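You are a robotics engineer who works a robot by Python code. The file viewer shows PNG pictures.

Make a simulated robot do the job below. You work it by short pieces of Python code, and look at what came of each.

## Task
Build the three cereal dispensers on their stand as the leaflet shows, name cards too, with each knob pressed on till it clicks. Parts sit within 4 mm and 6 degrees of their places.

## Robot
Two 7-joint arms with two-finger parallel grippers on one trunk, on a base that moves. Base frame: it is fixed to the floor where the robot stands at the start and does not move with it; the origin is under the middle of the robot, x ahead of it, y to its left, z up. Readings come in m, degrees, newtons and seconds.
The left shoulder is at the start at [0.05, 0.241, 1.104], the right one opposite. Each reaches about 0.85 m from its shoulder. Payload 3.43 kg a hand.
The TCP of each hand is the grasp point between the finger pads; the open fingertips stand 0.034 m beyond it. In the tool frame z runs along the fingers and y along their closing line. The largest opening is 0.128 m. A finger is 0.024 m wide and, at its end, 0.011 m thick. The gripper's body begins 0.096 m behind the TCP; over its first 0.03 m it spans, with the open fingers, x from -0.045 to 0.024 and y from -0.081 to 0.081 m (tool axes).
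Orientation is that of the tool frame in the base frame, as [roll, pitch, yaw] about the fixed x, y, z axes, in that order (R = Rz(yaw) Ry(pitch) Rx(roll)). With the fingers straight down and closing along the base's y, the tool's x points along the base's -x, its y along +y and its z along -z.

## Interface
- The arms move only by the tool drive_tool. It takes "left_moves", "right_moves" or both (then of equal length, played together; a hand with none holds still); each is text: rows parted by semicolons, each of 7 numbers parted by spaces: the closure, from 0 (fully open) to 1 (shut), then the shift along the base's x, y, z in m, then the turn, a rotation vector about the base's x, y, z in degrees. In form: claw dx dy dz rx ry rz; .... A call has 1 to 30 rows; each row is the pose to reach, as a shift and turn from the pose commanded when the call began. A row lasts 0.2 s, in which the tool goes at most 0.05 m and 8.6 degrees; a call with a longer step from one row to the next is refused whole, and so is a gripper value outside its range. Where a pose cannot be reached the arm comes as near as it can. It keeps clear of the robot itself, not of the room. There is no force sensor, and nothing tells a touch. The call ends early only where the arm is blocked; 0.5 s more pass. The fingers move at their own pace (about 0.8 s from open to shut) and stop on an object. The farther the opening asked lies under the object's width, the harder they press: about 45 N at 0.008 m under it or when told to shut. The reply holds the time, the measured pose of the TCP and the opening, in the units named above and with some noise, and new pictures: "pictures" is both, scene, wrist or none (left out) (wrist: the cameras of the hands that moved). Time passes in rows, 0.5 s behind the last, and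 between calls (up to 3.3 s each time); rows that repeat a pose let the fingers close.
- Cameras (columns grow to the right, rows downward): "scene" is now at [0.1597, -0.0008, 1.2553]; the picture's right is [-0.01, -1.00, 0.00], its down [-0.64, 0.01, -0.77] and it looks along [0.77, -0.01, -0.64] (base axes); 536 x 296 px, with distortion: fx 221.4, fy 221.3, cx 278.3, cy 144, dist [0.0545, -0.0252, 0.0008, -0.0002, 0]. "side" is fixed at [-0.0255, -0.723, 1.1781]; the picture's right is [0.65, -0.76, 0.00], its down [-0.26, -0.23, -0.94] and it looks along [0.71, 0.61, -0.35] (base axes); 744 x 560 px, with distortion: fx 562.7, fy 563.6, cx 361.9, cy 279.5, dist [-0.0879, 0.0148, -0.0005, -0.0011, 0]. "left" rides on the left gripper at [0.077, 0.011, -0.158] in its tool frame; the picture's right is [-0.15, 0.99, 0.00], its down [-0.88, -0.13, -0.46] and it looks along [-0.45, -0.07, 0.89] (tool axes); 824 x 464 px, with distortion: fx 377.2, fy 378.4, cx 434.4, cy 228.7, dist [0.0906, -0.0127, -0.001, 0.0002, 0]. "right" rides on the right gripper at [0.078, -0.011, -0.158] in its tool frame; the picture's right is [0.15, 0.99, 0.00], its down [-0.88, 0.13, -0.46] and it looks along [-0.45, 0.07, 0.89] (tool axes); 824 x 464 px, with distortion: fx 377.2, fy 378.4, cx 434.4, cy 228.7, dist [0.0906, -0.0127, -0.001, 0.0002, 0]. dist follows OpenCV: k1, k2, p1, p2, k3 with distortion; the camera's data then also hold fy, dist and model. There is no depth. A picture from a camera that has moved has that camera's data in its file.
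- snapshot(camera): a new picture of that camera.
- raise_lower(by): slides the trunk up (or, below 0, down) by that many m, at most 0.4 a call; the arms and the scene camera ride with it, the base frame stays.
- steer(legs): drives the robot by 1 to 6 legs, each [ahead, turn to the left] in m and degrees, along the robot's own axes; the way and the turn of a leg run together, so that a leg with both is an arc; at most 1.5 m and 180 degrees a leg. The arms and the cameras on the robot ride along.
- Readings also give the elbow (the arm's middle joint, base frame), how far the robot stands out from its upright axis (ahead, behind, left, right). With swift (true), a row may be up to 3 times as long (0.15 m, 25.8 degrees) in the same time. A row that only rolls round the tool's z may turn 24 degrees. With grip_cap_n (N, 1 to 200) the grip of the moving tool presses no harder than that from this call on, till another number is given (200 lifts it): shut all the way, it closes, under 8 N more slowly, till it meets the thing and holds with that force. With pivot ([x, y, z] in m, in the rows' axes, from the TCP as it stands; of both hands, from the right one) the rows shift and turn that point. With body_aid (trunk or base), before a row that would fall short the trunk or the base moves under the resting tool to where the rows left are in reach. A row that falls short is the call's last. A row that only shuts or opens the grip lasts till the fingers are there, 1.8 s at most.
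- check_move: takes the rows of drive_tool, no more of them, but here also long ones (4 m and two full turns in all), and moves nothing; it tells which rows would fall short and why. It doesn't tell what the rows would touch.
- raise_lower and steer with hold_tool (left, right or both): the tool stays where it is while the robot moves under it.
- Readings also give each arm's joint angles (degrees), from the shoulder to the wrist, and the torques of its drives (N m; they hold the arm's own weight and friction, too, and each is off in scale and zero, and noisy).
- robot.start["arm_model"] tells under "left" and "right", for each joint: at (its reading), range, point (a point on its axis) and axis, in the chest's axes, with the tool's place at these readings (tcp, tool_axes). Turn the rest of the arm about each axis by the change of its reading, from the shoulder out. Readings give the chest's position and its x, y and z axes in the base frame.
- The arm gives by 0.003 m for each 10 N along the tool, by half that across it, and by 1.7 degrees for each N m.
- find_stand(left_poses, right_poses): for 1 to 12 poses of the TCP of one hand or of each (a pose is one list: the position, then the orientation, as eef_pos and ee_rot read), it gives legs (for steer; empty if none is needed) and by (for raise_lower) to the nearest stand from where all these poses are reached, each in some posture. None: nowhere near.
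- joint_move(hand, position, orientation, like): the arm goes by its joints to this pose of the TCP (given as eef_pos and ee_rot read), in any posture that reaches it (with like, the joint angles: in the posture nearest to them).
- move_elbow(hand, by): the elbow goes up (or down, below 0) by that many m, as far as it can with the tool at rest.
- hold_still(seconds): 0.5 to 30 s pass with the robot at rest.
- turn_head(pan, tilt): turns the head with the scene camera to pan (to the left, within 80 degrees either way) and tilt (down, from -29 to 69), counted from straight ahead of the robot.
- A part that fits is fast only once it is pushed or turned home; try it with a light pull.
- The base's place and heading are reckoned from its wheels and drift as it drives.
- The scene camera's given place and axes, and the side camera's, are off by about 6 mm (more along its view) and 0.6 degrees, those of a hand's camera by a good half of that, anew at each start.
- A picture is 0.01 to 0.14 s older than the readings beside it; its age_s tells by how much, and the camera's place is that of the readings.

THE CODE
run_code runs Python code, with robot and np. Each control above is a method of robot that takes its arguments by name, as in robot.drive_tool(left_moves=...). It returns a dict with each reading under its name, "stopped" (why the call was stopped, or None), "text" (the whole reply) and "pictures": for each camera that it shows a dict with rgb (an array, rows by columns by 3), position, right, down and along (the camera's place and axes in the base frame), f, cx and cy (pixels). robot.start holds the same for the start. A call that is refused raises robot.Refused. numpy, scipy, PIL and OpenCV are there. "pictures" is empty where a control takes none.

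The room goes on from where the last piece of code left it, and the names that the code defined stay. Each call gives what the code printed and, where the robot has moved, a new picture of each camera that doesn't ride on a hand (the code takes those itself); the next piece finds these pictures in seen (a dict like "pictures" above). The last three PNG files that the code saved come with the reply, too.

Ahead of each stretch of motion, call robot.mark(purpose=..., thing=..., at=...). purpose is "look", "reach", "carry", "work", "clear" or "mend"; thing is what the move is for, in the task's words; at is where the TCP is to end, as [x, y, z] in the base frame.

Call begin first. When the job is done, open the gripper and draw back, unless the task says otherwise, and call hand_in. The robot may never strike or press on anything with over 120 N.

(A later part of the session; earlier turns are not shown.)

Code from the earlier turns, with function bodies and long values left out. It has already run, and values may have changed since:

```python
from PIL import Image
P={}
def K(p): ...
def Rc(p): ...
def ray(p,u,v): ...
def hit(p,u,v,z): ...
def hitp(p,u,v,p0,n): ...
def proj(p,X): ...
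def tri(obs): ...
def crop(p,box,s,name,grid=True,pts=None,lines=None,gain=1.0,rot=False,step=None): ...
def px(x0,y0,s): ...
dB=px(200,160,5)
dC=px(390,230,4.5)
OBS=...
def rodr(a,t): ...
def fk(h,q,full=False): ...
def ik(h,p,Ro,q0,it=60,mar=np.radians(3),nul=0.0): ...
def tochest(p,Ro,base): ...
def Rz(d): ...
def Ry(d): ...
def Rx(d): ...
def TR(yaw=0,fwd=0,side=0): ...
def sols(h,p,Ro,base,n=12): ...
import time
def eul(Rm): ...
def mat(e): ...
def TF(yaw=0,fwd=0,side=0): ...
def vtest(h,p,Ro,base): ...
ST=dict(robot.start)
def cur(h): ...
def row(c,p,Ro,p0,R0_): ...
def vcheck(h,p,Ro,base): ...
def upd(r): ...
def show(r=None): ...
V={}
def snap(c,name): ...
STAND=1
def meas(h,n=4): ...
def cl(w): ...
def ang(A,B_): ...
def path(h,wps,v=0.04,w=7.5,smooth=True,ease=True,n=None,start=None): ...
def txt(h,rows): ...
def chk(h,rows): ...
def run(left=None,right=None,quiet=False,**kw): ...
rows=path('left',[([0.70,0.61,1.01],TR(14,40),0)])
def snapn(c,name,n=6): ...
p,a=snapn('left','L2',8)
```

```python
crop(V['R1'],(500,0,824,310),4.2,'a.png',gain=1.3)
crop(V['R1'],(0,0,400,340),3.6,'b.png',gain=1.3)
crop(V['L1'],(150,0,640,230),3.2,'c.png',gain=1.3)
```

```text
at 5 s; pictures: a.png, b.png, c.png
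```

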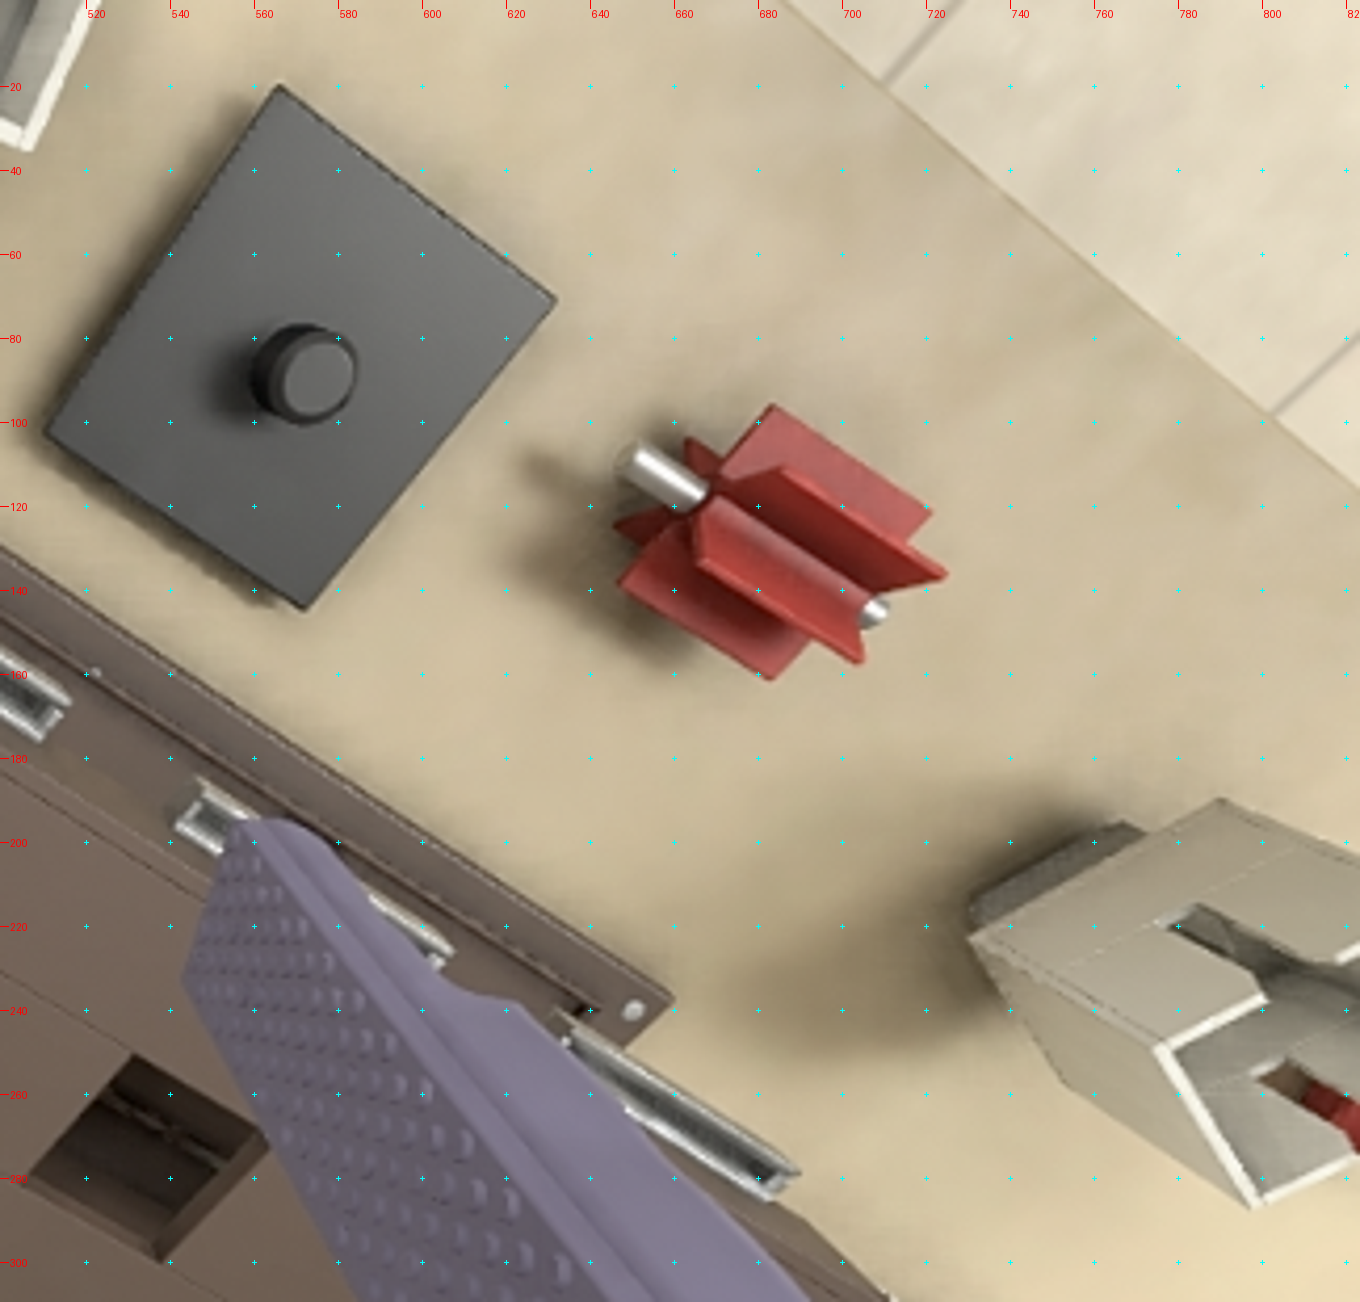

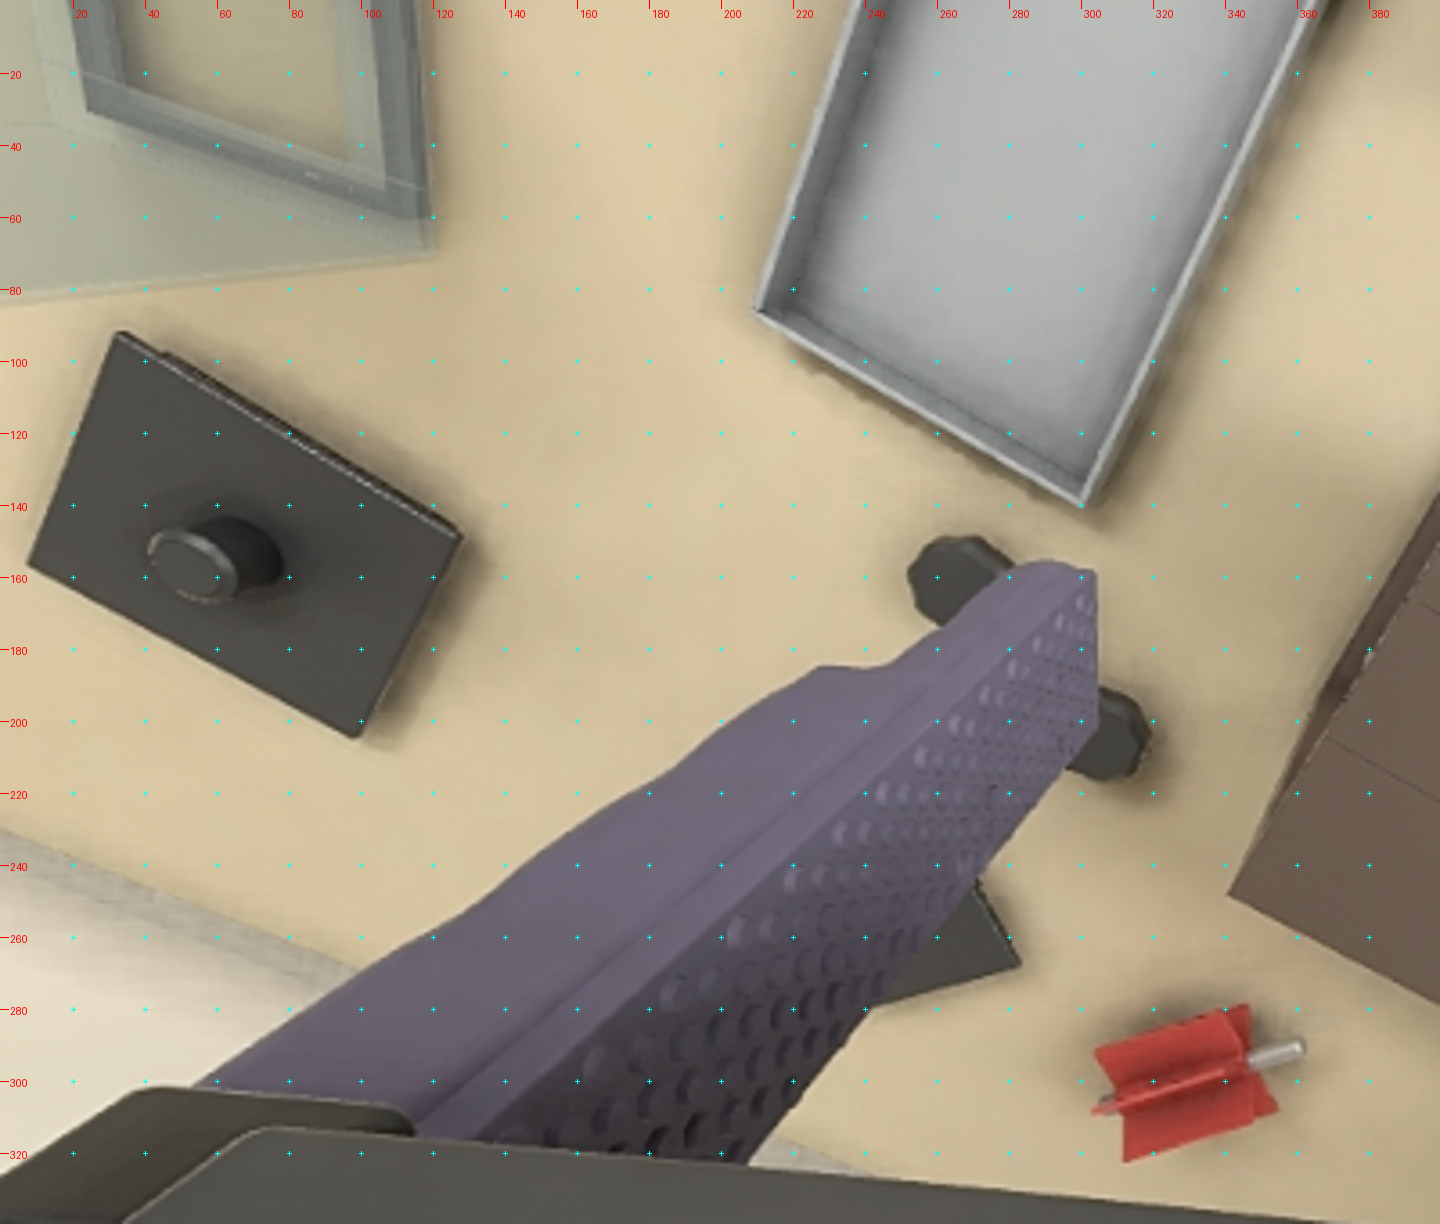

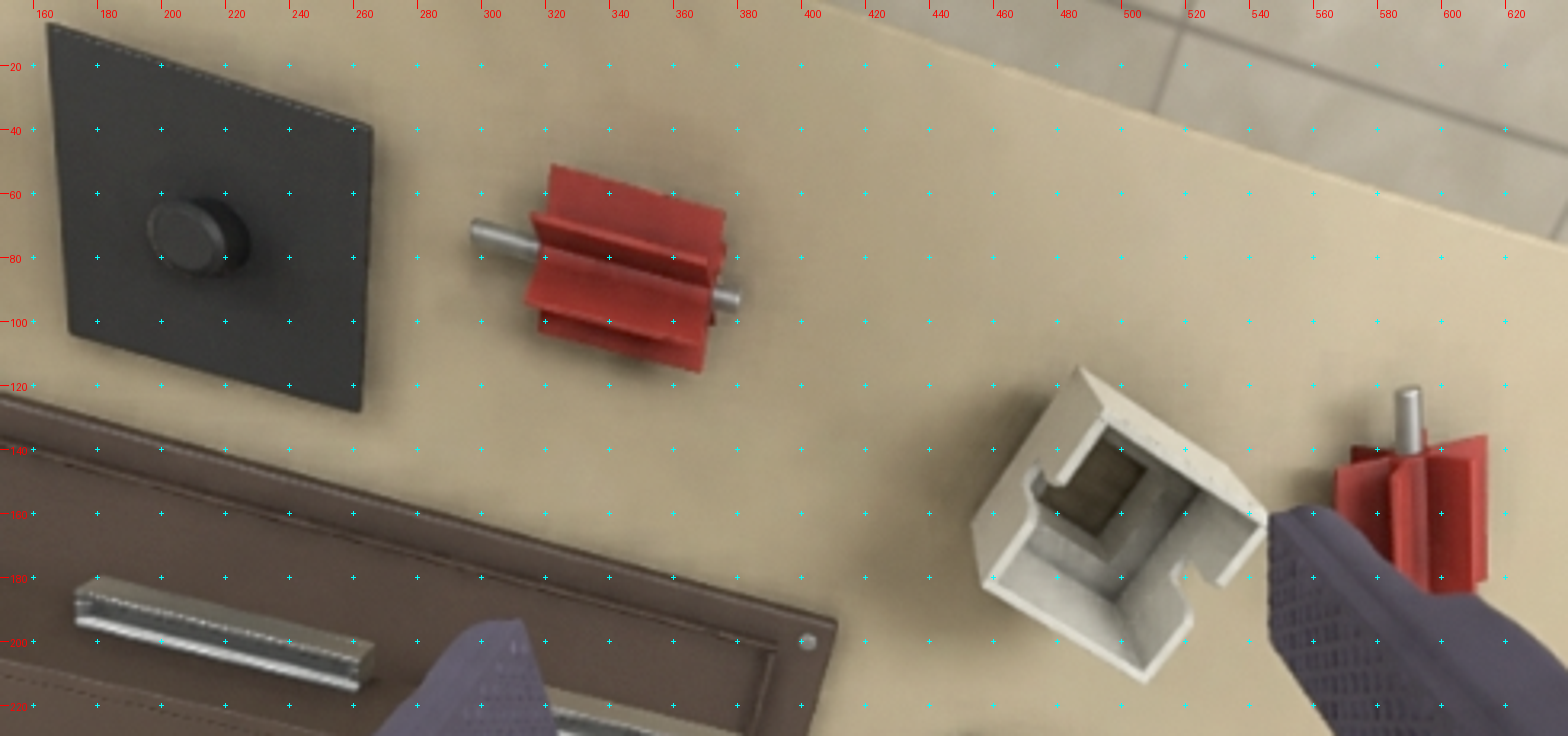

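```python
crop(V['S2'],(230,110,450,296),7,'a.png',gain=1.4)
crop(V['S2'],(115,70,355,240),6,'b.png',gain=1.2)
crop(V['D1'],(205,175,415,335),7.5,'c.png',gain=1.6)
```

```text
at 5 s; pictures: a.png, b.png, c.png
```

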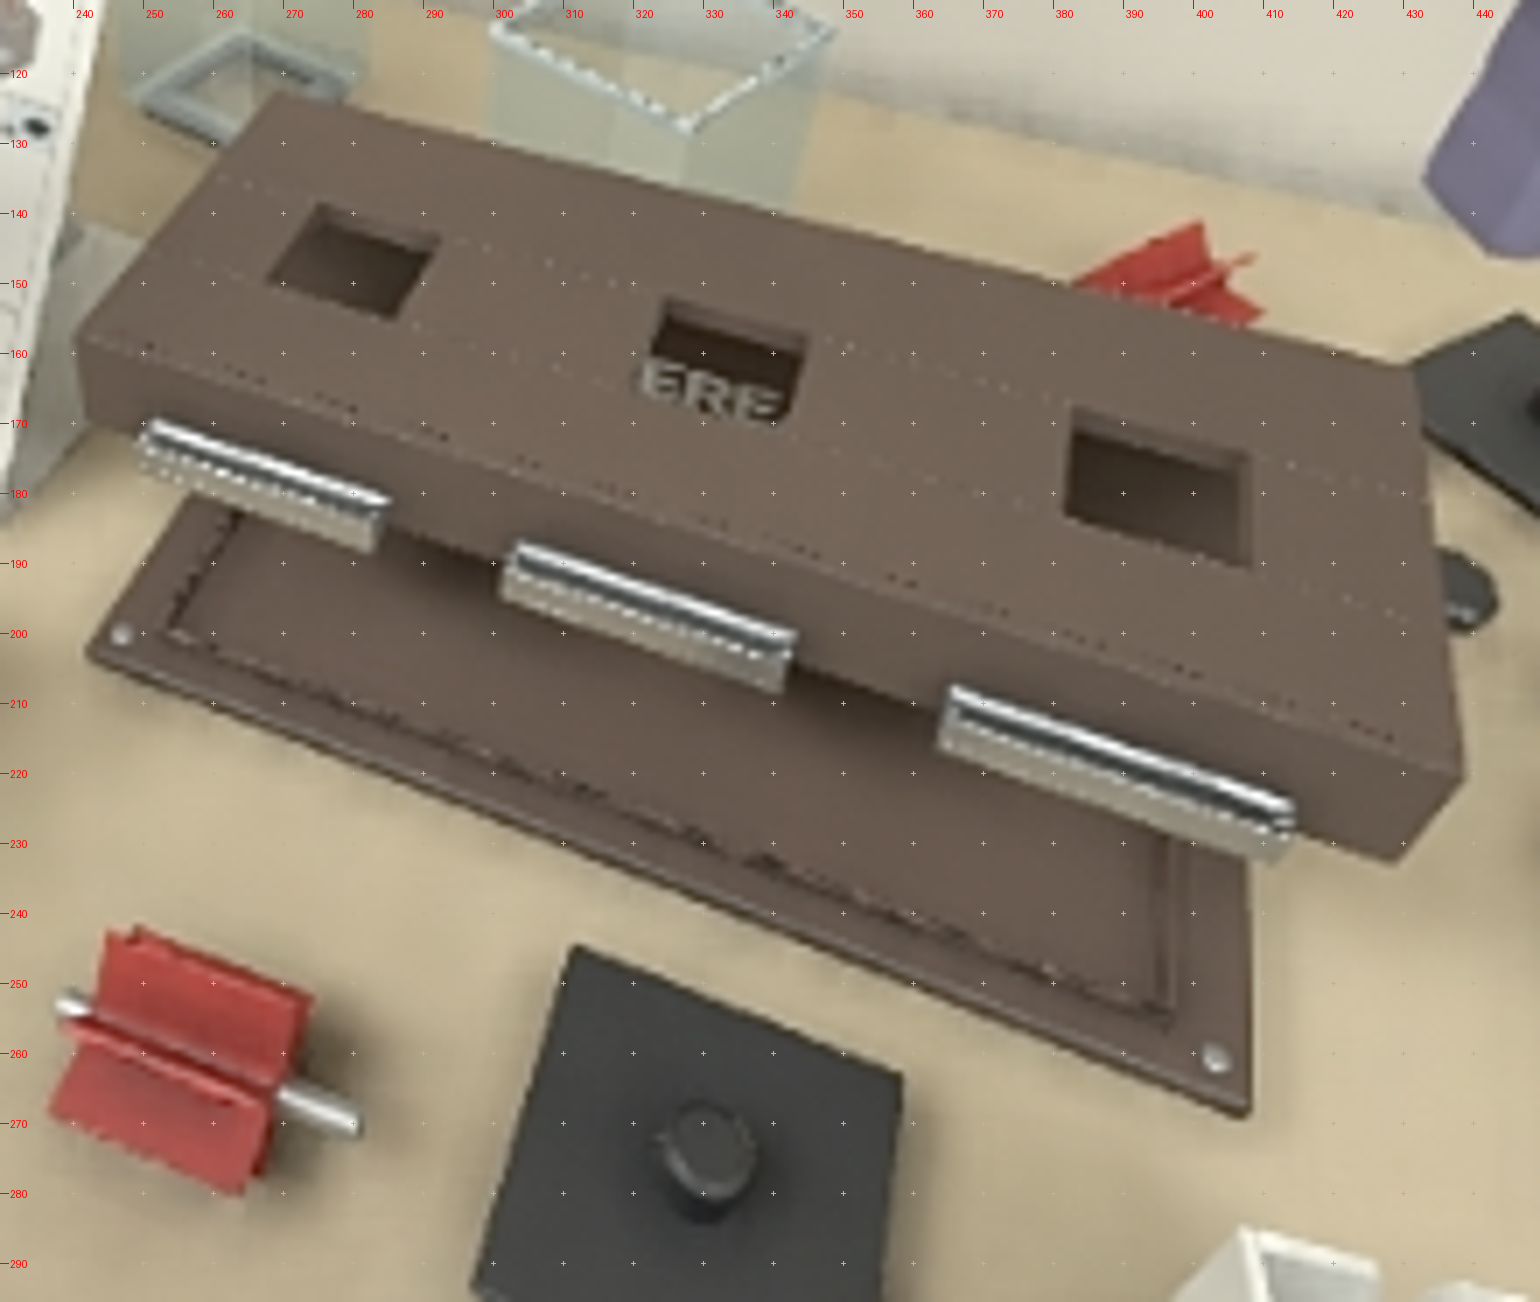

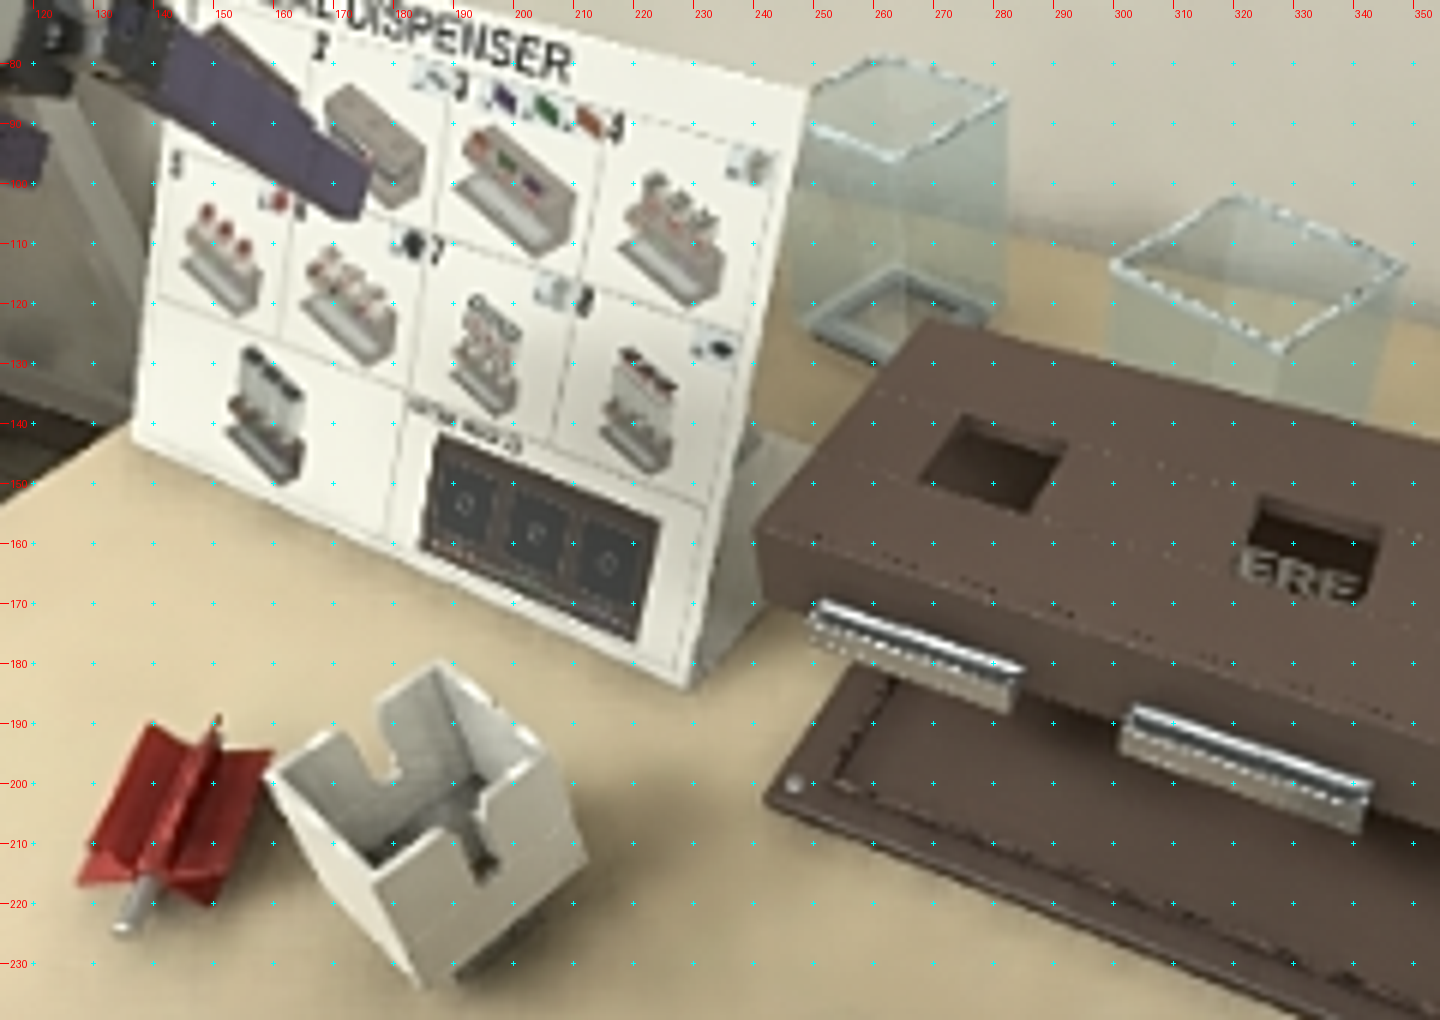

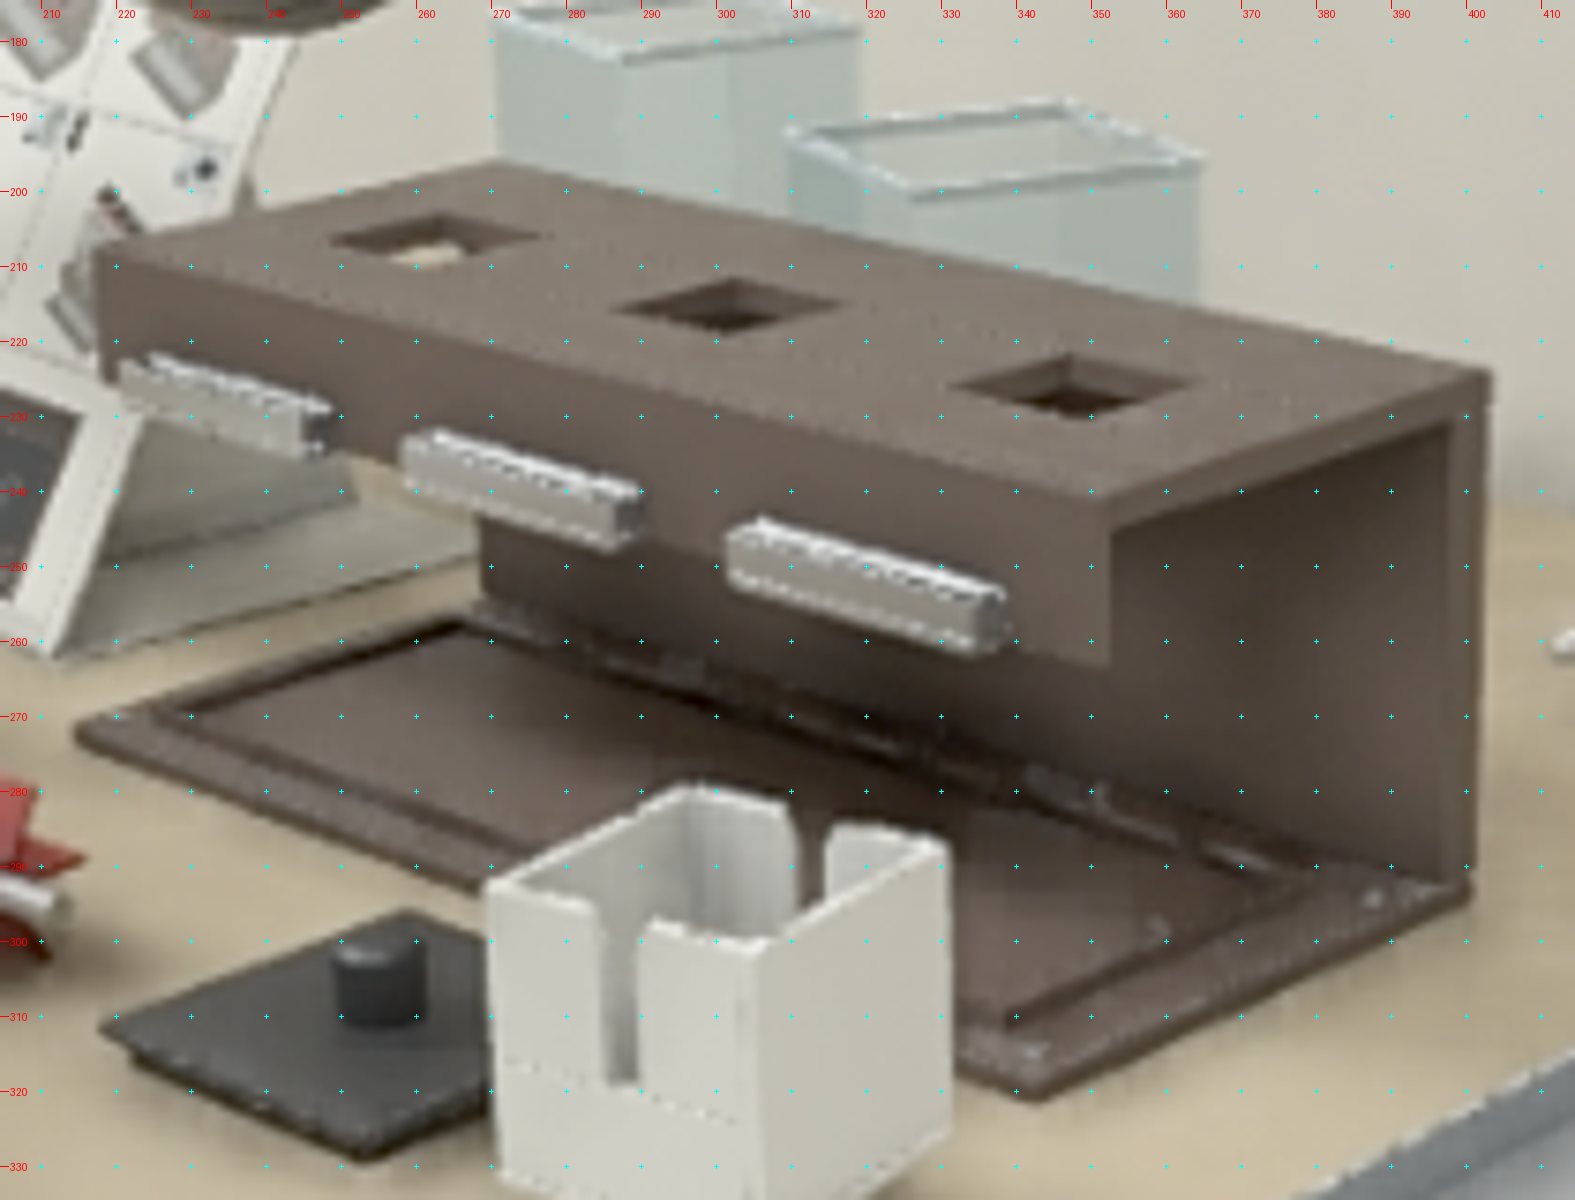

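```python
PAR={};PRI={}
def par(n,v,s): 
    if n not in PAR: PAR[n]=float(v);PRI[n]=(float(v),s)
def camp(c):
    st,sr=(0.0035,0.006) if c in('left','right') else (0.006,0.0105)
    for i in range(3): par(f'{c}.t{i}',0,st*(1.5 if i==2 else 1));par(f'{c}.r{i}',0,sr)
for c in('left','right','scene','side'):camp(c)
def standp(k):
    par(f'b{k}.x',0,0.006);par(f'b{k}.y',0,0.006);par(f'b{k}.a',0,0.012)
standp(0)
REF=1
def rv(v):
    n=np.linalg.norm(v);return np.eye(3) if n<1e-12 else rodr(np.array(v)/n,n)
def campose(vn,g):
    p=V[vn];c=p['cam'];Rm=Rc(p).T;o=np.array(p['position'],float)
    t=np.array([g[f'{c}.t{i}'] for i in range(3)]);r=np.array([g[f'{c}.r{i}'] for i in range(3)])
    o=o+Rm@t;Rm=Rm@rv(r)
    if f'{vn}.t0' in g:
        dR=rv([g[f'{vn}.r{i}'] for i in range(3)]);o=o+np.array([g[f'{vn}.t{i}'] for i in range(3)]);Rm=dR@Rm
    k=0 if c=='side' else p['stand']
    if k!=REF:
        A=rodr((0,0,1),g[f'b{k}.a']);c0=np.array([0.7,0.1,0]);o=A@(o-c0)+c0+[g[f'b{k}.x'],g[f'b{k}.y'],0];Rm=A@Rm
    return o,Rm
def CV(vn):
    o,Rm=campose(vn,PAR);q=dict(V[vn]);q.update(position=o,right=Rm[:,0],down=Rm[:,1],along=Rm[:,2]);return q
def pj(p,o,Rm,X):
    c=(X-o)@Rm;x=c[:,0]/c[:,2];y=c[:,1]/c[:,2];k1,k2,p1,p2,k3=p['dist'];r2=x*x+y*y;f=1+k1*r2+k2*r2*r2
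    return np.c_[p['f']*(x*f+2*p1*x*y+p2*(r2+2*x*x))+p['cx'],p['fy']*(y*f+p1*(r2+2*y*y)+2*p2*x*y)+p['cy']]
PT={};OB={}
def body(n,x,y,a): par(n+'.x',x,0.05);par(n+'.y',y,0.05);par(n+'.a',np.radians(a),0.3)
def W(g,n,x,y,z):
    c,s=np.cos(g[n+'.a']),np.sin(g[n+'.a']);return (g[n+'.x']+c*x-s*y,g[n+'.y']+s*x+c*y,z)
def free(n,X):
    for i in range(3):par(f'{n}.{i}',X[i],0.1)
    PT[n]=lambda g:(g[n+'.0'],g[n+'.1'],g[n+'.2'])
def ob(vn,f,sig=0.6,**pts):
    if V[vn]['cam']!='side':
        for i in range(3): par(f'{vn}.t{i}',0,0.0004);par(f'{vn}.r{i}',0,0.0012)
    for k,q in pts.items():
        assert k in PT,k
        OB.setdefault(vn,{})[k]=(*f(*q[:2]),sig*(q[2] if len(q)>2 else 1))
SG={'F':-1,'B':1,'L':1,'R':-1,'M':0}
body('st',0.8,0.163,0)
for n,v in dict(zs=0.881,pitch=0.1375,hh=0.025,xf=-0.072,xb=0.094,hw=0.212,zf=0.84,sx=-0.092,sxb=0.07,sy=0.2,sz=0.73,bx=-0.104,by=0.212,bz=0.728,rx=-0.078,ry=0.186,rz=0.733,cx0=-0.086,cx1=-0.073,cl=0.044,cz1=0.852,cz0=0.838,lw=0.053,lz=0.733,lk=0.753,Hw=0.037,Hd=0.037,Hz=0.827,Hb=0.752,tl=0.178,tw=0.06,tz=0.742,pw=0.053,pz=0.889,cw=0.04,cz=0.767,cp=0.045).items(): par(n,v,0.02)
for s in 'LMR':
    for a in 'FB':
        for b in 'LR':
            PT[f'hole{s}_{a}{b}']=lambda g,s=s,a=a,b=b:W(g,'st',SG[a]*g['hh'],SG[s]*g['pitch']+SG[b]*g['hh'],g['zs'])
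    for b in 'LR':
        PT[f'c{s}_FT{b}']=lambda g,s=s,b=b:W(g,'st',g['cx0'],SG[s]*g['pitch']+SG[b]*g['cl'],g['cz1'])
        PT[f'c{s}_FB{b}']=lambda g,s=s,b=b:W(g,'st',g['cx0'],SG[s]*g['pitch']+SG[b]*g['cl'],g['cz0'])
        PT[f'c{s}_BT{b}']=lambda g,s=s,b=b:W(g,'st',g['cx1'],SG[s]*g['pitch']+SG[b]*g['cl'],g['cz1'])
for b in 'LR':
    PT['st_topF'+b]=lambda g,b=b:W(g,'st',g['xf'],SG[b]*g['hw'],g['zs'])
    PT['st_topB'+b]=lambda g,b=b:W(g,'st',g['xb'],SG[b]*g['hw'],g['zs'])
    PT['fas'+b]=lambda g,b=b:W(g,'st',g['xf'],SG[b]*g['hw'],g['zf'])
    PT['screwF'+b]=lambda g,b=b:W(g,'st',g['sx'],SG[b]*g['sy'],g['sz'])
    PT['base'+b]=lambda g,b=b:W(g,'st',g['bx'],SG[b]*g['by'],g['bz'])
    PT['rim'+b]=lambda g,b=b:W(g,'st',g['rx'],SG[b]*g['ry'],g['rz'])
def box(n,x,y,a,wx,wy,**zs):
    body(n,x,y,a)
    for A in 'FB':
        for b in 'LR':
            for suf,z in zs.items():
                PT[f'{n}_{A}{b}{suf.strip("_")}']=lambda g,A=A,b=b,z=z:W(g,n,SG[A]*g[wx],SG[b]*g[wy],g[z])
box('lid1',0.607,0.1,0,'lw','lw',_='lz');box('lid3',1.05,-0.4,-5,'lw','lw',_='lz')
for n in('lid1','lid3'):PT[n+'k']=lambda g,n=n:W(g,n,0,0,g['lk'])
box('H1',0.6,0.45,70,'Hd','Hw',t='Hz',b='Hb');box('H2',0.585,-0.058,10,'Hd','Hw',t='Hz',b='Hb');box('H3',0.733,-0.478,-10,'Hd','Hw',t='Hz',b='Hb')
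box('tray',0.68,-0.22,1,'tl','tw',t='tz')
box('hop1',1.085,0.49,-14,'pw','pw',_='pz');box('hop2',0.99,0.235,-19,'pw','pw',_='pz');box('hop3',0.868,-0.433,15,'pw','pw',_='pz')
for n,x in(('or',0.5677),('gr',0.6125),('pu',0.6575)):
    body(n,x,-0.37,0)
    for b in 'LR':PT[f'{n}_T{b}']=lambda g,n=n,b=b:W(g,n,0,SG[b]*g['cw'],g['cz'])
ren={'H1_a':'H1_BLt','H1_b':'H1_FLt','H1_c':'H1_FRt','H1_d':'H1_BRt','hop3_a':'hop3_BL','hop3_b':'hop3_BR','hop3_c':'hop3_FR','hop3_d':'hop3_FL','st_baseFL':'baseL'}
idf=lambda u,v:(u,v)
for k,o in OBS.items():
    k2=ren.get(k,k)
    if k2 not in PT: free(k2,tri(o)[0])
    for p,u,v in o:
        vn=[c for c in P if P[c] is p][0]+'0'
        ob(vn,idf,0.6,**{k2:(u,v)})
free('W3_long',[1.02,0.02,0.752])
ob('side0',dB,hop1_FL=(352,85),hop1_FR=(440,113),hop1_BR=(599,94),hop1_BL=(509,68),hop2_FL=(548,166),hop2_FR=(636,203),hop2_BR=(829,180))
ob('side0',dC,W3_long=(98,142))
ob('L1',px(0,90,6.5),screwFR=(615,186),baseR=(551,115),rimR=(678,243),cR_FTR=(119,371),cR_FBR=(213,346),cR_FTL=(806,538),cR_FBL=(870,510),cR_BTR=(133,440),cR_BTL=(820,603),holeR_FR=(160,854),holeR_FL=(551,933),holeR_BR=(217,1124),holeR_BL=(586,1193),holeM_FR=(1151,1059),holeM_BR=(1152,1298),cM_FTR=(1127,612),cM_BTR=(1128,682),cM_FBR=(1180,585))
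ob('L1',px(210,150,6.5),screwFL=(1251,329),baseL=(1311,295),rimL=(1188,345),cM_FTL=(338,370),cM_FBL=(371,333),cM_BTL=(338,428),cL_FTL=(1110,558),cL_FBL=(1120,519),cL_BTL=(1101,610),fasL=(1256,620),st_topFL=(1240,742),holeL_FR=(622,846),holeL_FL=(910,908),holeL_BR=(585,1061),holeL_BL=(861,1117))
ob('R1',px(330,70,5.5),screwFR=(575,143),baseR=(560,73),rimR=(606,203,2),cR_FTR=(650,287),cR_BTR=(622,343),cR_FTL=(1029,535),cR_BTL=(988,587),st_topFR=(477,298,2),fasR=(485,255),holeR_FR=(561,663),holeR_FL=(779,792),holeR_BR=(427,861),holeR_BL=(638,981),holeM_FR=(1111,995),holeM_BR=(963,1165),holeM_BL=(1146,1270),st_topBR=(60,983),cM_BTR=(1163,697),cM_FTR=(1200,645))
ob('R1',px(500,0,4.2),screwFL=(633,1011),baseL=(674,998),lid1_FR=(279,87),lid1_FL=(557,300),lid1_BL=(304,609),lid1_BR=(44,432),lid1k=(313,374),cM_FTL=(455,952),cL_FTL=(802,1174),cL_BTL=(772,1202),H1_FRt=(1155,1045),H1_BRt=(1253,1208),H1_FRb=(968,937),H1_FLb=(1222,798),H2_BLt=(30,152))
ob('L1',px(150,0,3.2),lid1_FR=(46,24),lid1_FL=(374,128),lid1_BL=(361,412),lid1_BR=(69,334),lid1k=(186,236),H1_BLt=(1268,520),H1_FLt=(1105,412),H1_FRt=(981,585),H1_BRt=(1146,684),H1_FLb=(1080,366),H1_FRb=(971,522),W2_long=(472,232),W1_long=(1409,390))
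ob('S2',px(230,110,7),0.5,holeL_BL=(318,203),holeL_BR=(443,237),holeL_FR=(393,321),holeL_FL=(266,283),holeM_BL=(665,298),holeM_BR=(811,334),holeR_BL=(1071,407),holeR_BR=(1252,457),holeR_FR=(1252,568),holeR_FL=(1061,516),st_topBL=(277,91),st_topBR=(1412,369),st_topFR=(1464,774),st_topFL=(73,335),fasR=(1396,863),screwFL=(121,634),screwFR=(1215,1057),baseR=(1252,1110),baseL=(86,650),lid1_BL=(574,945),lid1_BR=(904,1076),lid1k=(708,1152),H2_BLt=(1243,1228),cR_BTL=(949,685),cR_BTR=(1296,803),cR_FBL=(937,745),cR_FBR=(1282,865))
ob('S2',px(115,70,6),0.5,H1_BLt=(264,773),H1_FLt=(376,880),H1_FRt=(548,748),H1_BRt=(439,660),H1_FRb=(588,860),H1_FLb=(424,992),hop1_FR=(891,160),hop1_BR=(1009,98),hop1_BL=(877,57),hop2_FL=(1109,266),hop2_FR=(1279,353),hop2_BR=(1410,268),hop2_BL=(1240,194),leaf_BR=(690,690))
ob('R1',px(0,0,3.6),tray_BRt=(752,313),tray_BLt=(1084,508),lid3_FR=(119,333),lid3_FL=(463,538),lid3_BL=(358,738),lid3_BR=(28,565),lid3k=(190,567),W3_long=(1303,1047))
ob('side0',px(205,175,7.5),screwFR=(1032,1051),baseR=(1035,1088),baseL=(75,728),fasR=(1110,667),cR_FTL=(727,535),cR_FBL=(728,585),cR_FTR=(975,600),cR_FBR=(975,655))
def resid(g,views):
    out=[]
    for vn in views:
        o=OB[vn];X=np.array([PT[k](g) for k in o]);a=np.array(list(o.values()))
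        out.append(((pj(V[vn],*campose(vn,g),X)-a[:,:2])/a[:,2:3]).ravel())
    return np.concatenate(out)
def solve(only=None,it=6,views=None,verbose=True):
    names=[n for n in PAR if only is None or any(n==s or n.startswith(s+'.') for s in only)];views=views or list(OB)
    m=np.array([PRI[n][0] for n in names]);s=np.array([PRI[n][1] for n in names])
    class Tr(dict):
        def __getitem__(self,k): self.seen.add(k);return dict.__getitem__(self,k)
    dep={};sl={};i0=0
    for vn in views:
        t=Tr(PAR);t.seen=set();n_=len(resid(t,[vn]));dep[vn]=t.seen;sl[vn]=slice(i0,i0+n_);i0+=n_
    for k in range(it):
        r=resid(PAR,views);w=1/np.sqrt(1+(r/2)**2) if k>0 else np.ones_like(r)
        J=np.zeros((len(r),len(names)))
        for j,n in enumerate(names):
            x=PAR[n];PAR[n]=x+1e-6
            for vn in views:
                if n in dep[vn]: J[sl[vn],j]=(resid(PAR,[vn])-r[sl[vn]])/1e-6
            PAR[n]=x
        x=np.array([PAR[n] for n in names]);A=(J*w[:,None]).T@(J*w[:,None])+np.diag(1/s**2)
        dx=-np.linalg.solve(A,J.T@(w*w*r)+(x-m)/s**2)
        for n,d in zip(names,dx):PAR[n]+=d
    C=np.linalg.inv(A);global SD;SD=dict(zip(names,np.sqrt(np.diag(C))))
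    if verbose:
        for vn in views:
            r=resid(PAR,[vn]).reshape(-1,2);e=np.linalg.norm(r,axis=1)
            print(vn,'rms %.2f'%np.sqrt((r**2).mean()),[(k,np.round(x*OB[vn][k][2],1).tolist()) for k,x,ee in zip(OB[vn],r,e) if ee>3])
def rep(*pre):
    for s in pre: print(s,' '.join(('%s=%.2f(%.2f)'%(n[len(s):],*((np.degrees(PAR[n]),np.degrees(SD.get(n,0))) if n.endswith('.a') or '.r' in n else (PAR[n]*1e3,SD.get(n,0)*1e3)))) for n in PAR if n==s or n.startswith(s+'.')))
t=time.time();solve();print(time.time()-t)
rep('left','right','scene','side','b0','st','tray','H1','H2','H3','or','gr','pu','hop1','hop2','hop3','lid1','lid3')
print({n:round(PAR[n]*1e3,1) for n in PAR if '.' not in n})
for c,vn in(('left','L1'),('right','R1')):
    st=V[vn]['st'];p0=np.array(st[c+'_eef_pos']);Ro=mat(st[c+'_ee_rot'])
    F=np.array([p0+Ro@[x,y,0.034] for y in(-0.064,0.064) for x in(0.012,-0.012)])
    print(c,proj(V[vn],F).round(1).tolist(),proj(CV(vn),F).round(1).tolist())
```

```text
scene0 rms 0.57 []
side0 rms 0.71 []
right0 rms 0.49 []
left0 rms 0.75 [('H3_FRt', [-2.2, 0.1])]
L1 rms 0.70 []
R1 rms 0.60 []
S2 rms 0.63 []
2.2604176998138428
left .t0=-0.34(2.69) .r0=-0.22(0.12) .t1=1.79(2.35) .r1=0.34(0.11) .t2=-9.45(2.88) .r2=0.13(0.17)
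right .t0=0.39(2.44) .r0=0.05(0.13) .t1=-1.06(2.29) .r1=-0.00(0.12) .t2=6.42(2.88) .r2=-0.03(0.18)
scene .t0=-1.57(2.46) .r0=0.40(0.13) .t1=4.18(2.40) .r1=0.23(0.17) .t2=5.78(3.06) .r2=0.29(0.13)
side .t0=1.21(3.45) .r0=-0.02(0.08) .t1=-0.17(2.82) .r1=0.04(0.18) .t2=-2.09(4.93) .r2=-0.21(0.09)
b0 .x=0.49(2.06) .y=0.85(1.90) .a=-0.03(0.09)
st .x=802.24(2.76) .y=160.13(2.43) .a=0.17(0.19)
tray .x=682.04(2.69) .y=-219.23(3.02) .a=0.39(0.22)
H1 .x=607.56(2.77) .y=457.22(3.17) .a=74.01(0.29)
H2 .x=588.16(2.45) .y=-57.66(2.46) .a=10.02(0.54)
H3 .x=734.17(3.23) .y=-478.99(4.24) .a=-10.35(0.46)
or .x=569.27(2.88) .y=-370.59(3.64) .a=0.51(0.60)
gr .x=614.16(2.89) .y=-370.20(3.65) .a=0.23(0.64)
pu .x=658.96(2.94) .y=-370.13(3.67) .a=0.22(0.69)
hop1 .x=1083.01(4.83) .y=488.22(4.18) .a=-13.89(0.79)
hop2 .x=988.46(3.84) .y=229.92(2.94) .a=-22.28(0.66)
hop3 .x=868.72(3.75) .y=-434.20(4.15) .a=14.43(0.49)
lid1 .x=614.14(2.46) .y=102.31(2.26) .a=1.10(0.25)
lid3 .x=1047.29(4.16) .y=-401.42(4.24) .a=-6.95(0.34)
{'zs': np.float64(881.2), 'pitch': np.float64(135.3), 'hh': np.float64(25.3), 'xf': np.float64(-74.4), 'xb': np.float64(89.9), 'hw': np.float64(209.8), 'zf': np.float64(836.5), 'sx': np.float64(-87.8), 'sxb': np.float64(70.0), 'sy': np.float64(198.1), 'sz': np.float64(731.9), 'bx': np.float64(-98.2), 'by': np.float64(209.1), 'bz': np.float64(728.7), 'rx': np.float64(-81.7), 'ry': np.float64(185.2), 'rz': np.float64(736.7), 'cx0': np.float64(-88.6), 'cx1': np.float64(-76.7), 'cl': np.float64(45.0), 'cz1': np.float64(850.5), 'cz0': np.float64(836.2), 'lw': np.float64(53.2), 'lz': np.float64(732.9), 'lk': np.float64(754.2), 'Hw': np.float64(37.2), 'Hd': np.float64(37.5), 'Hz': np.float64(825.8), 'Hb': np.float64(751.9), 'tl': np.float64(178.9), 'tw': np.float64(59.4), 'tz': np.float64(741.3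), 'pw': np.float64(52.8), 'pz': np.float64(889.7), 'cw': np.float64(39.9), 'cz': np.float64(766.7), 'cp': np.float64(45.0)}
left [[314.4, 193.7], [326.8, 232.5], [552.9, 160.0], [552.9, 202.4]] [[318.0, 191.2], [329.7, 228.5], [545.7, 158.5], [546.1, 199.0]]
right [[312.9, 155.8], [313.1, 198.6], [552.8, 190.2], [540.4, 229.4]] [[307.7, 155.7], [308.1, 200.0], [555.8, 191.4], [542.8, 231.9]]
at 5 s; pictures: none, as the robot has not moved
```

```python
def side_by(names,out):
    ims=[Image.open(n) for n in names];Wd=sum(i.width for i in ims);im=Image.new('RGB',(Wd,max(i.height for i in ims)));x=0
    for i in ims: im.paste(i,(x,0));x+=i.width
    im.save(out)
import os
os.makedirs('t',exist_ok=True)
crop(V['L2'],(280,180,340,250),11,'t/1.png',gain=1.8);crop(V['left0'],(530,145,590,215),11,'t/2.png',gain=1.5)
crop(V['right0'],(260,145,320,215),11,'t/3.png',gain=1.5);crop(V['right0'],(530,180,590,250),11,'t/4.png',gain=1.5)
side_by(['t/1.png','t/2.png'],'a.png');side_by(['t/3.png','t/4.png'],'b.png')
crop(V['side0'],(215,0,375,200),6,'c.png',gain=1.3)
```

```text
at 5 s; pictures: a.png, b.png, c.png
```

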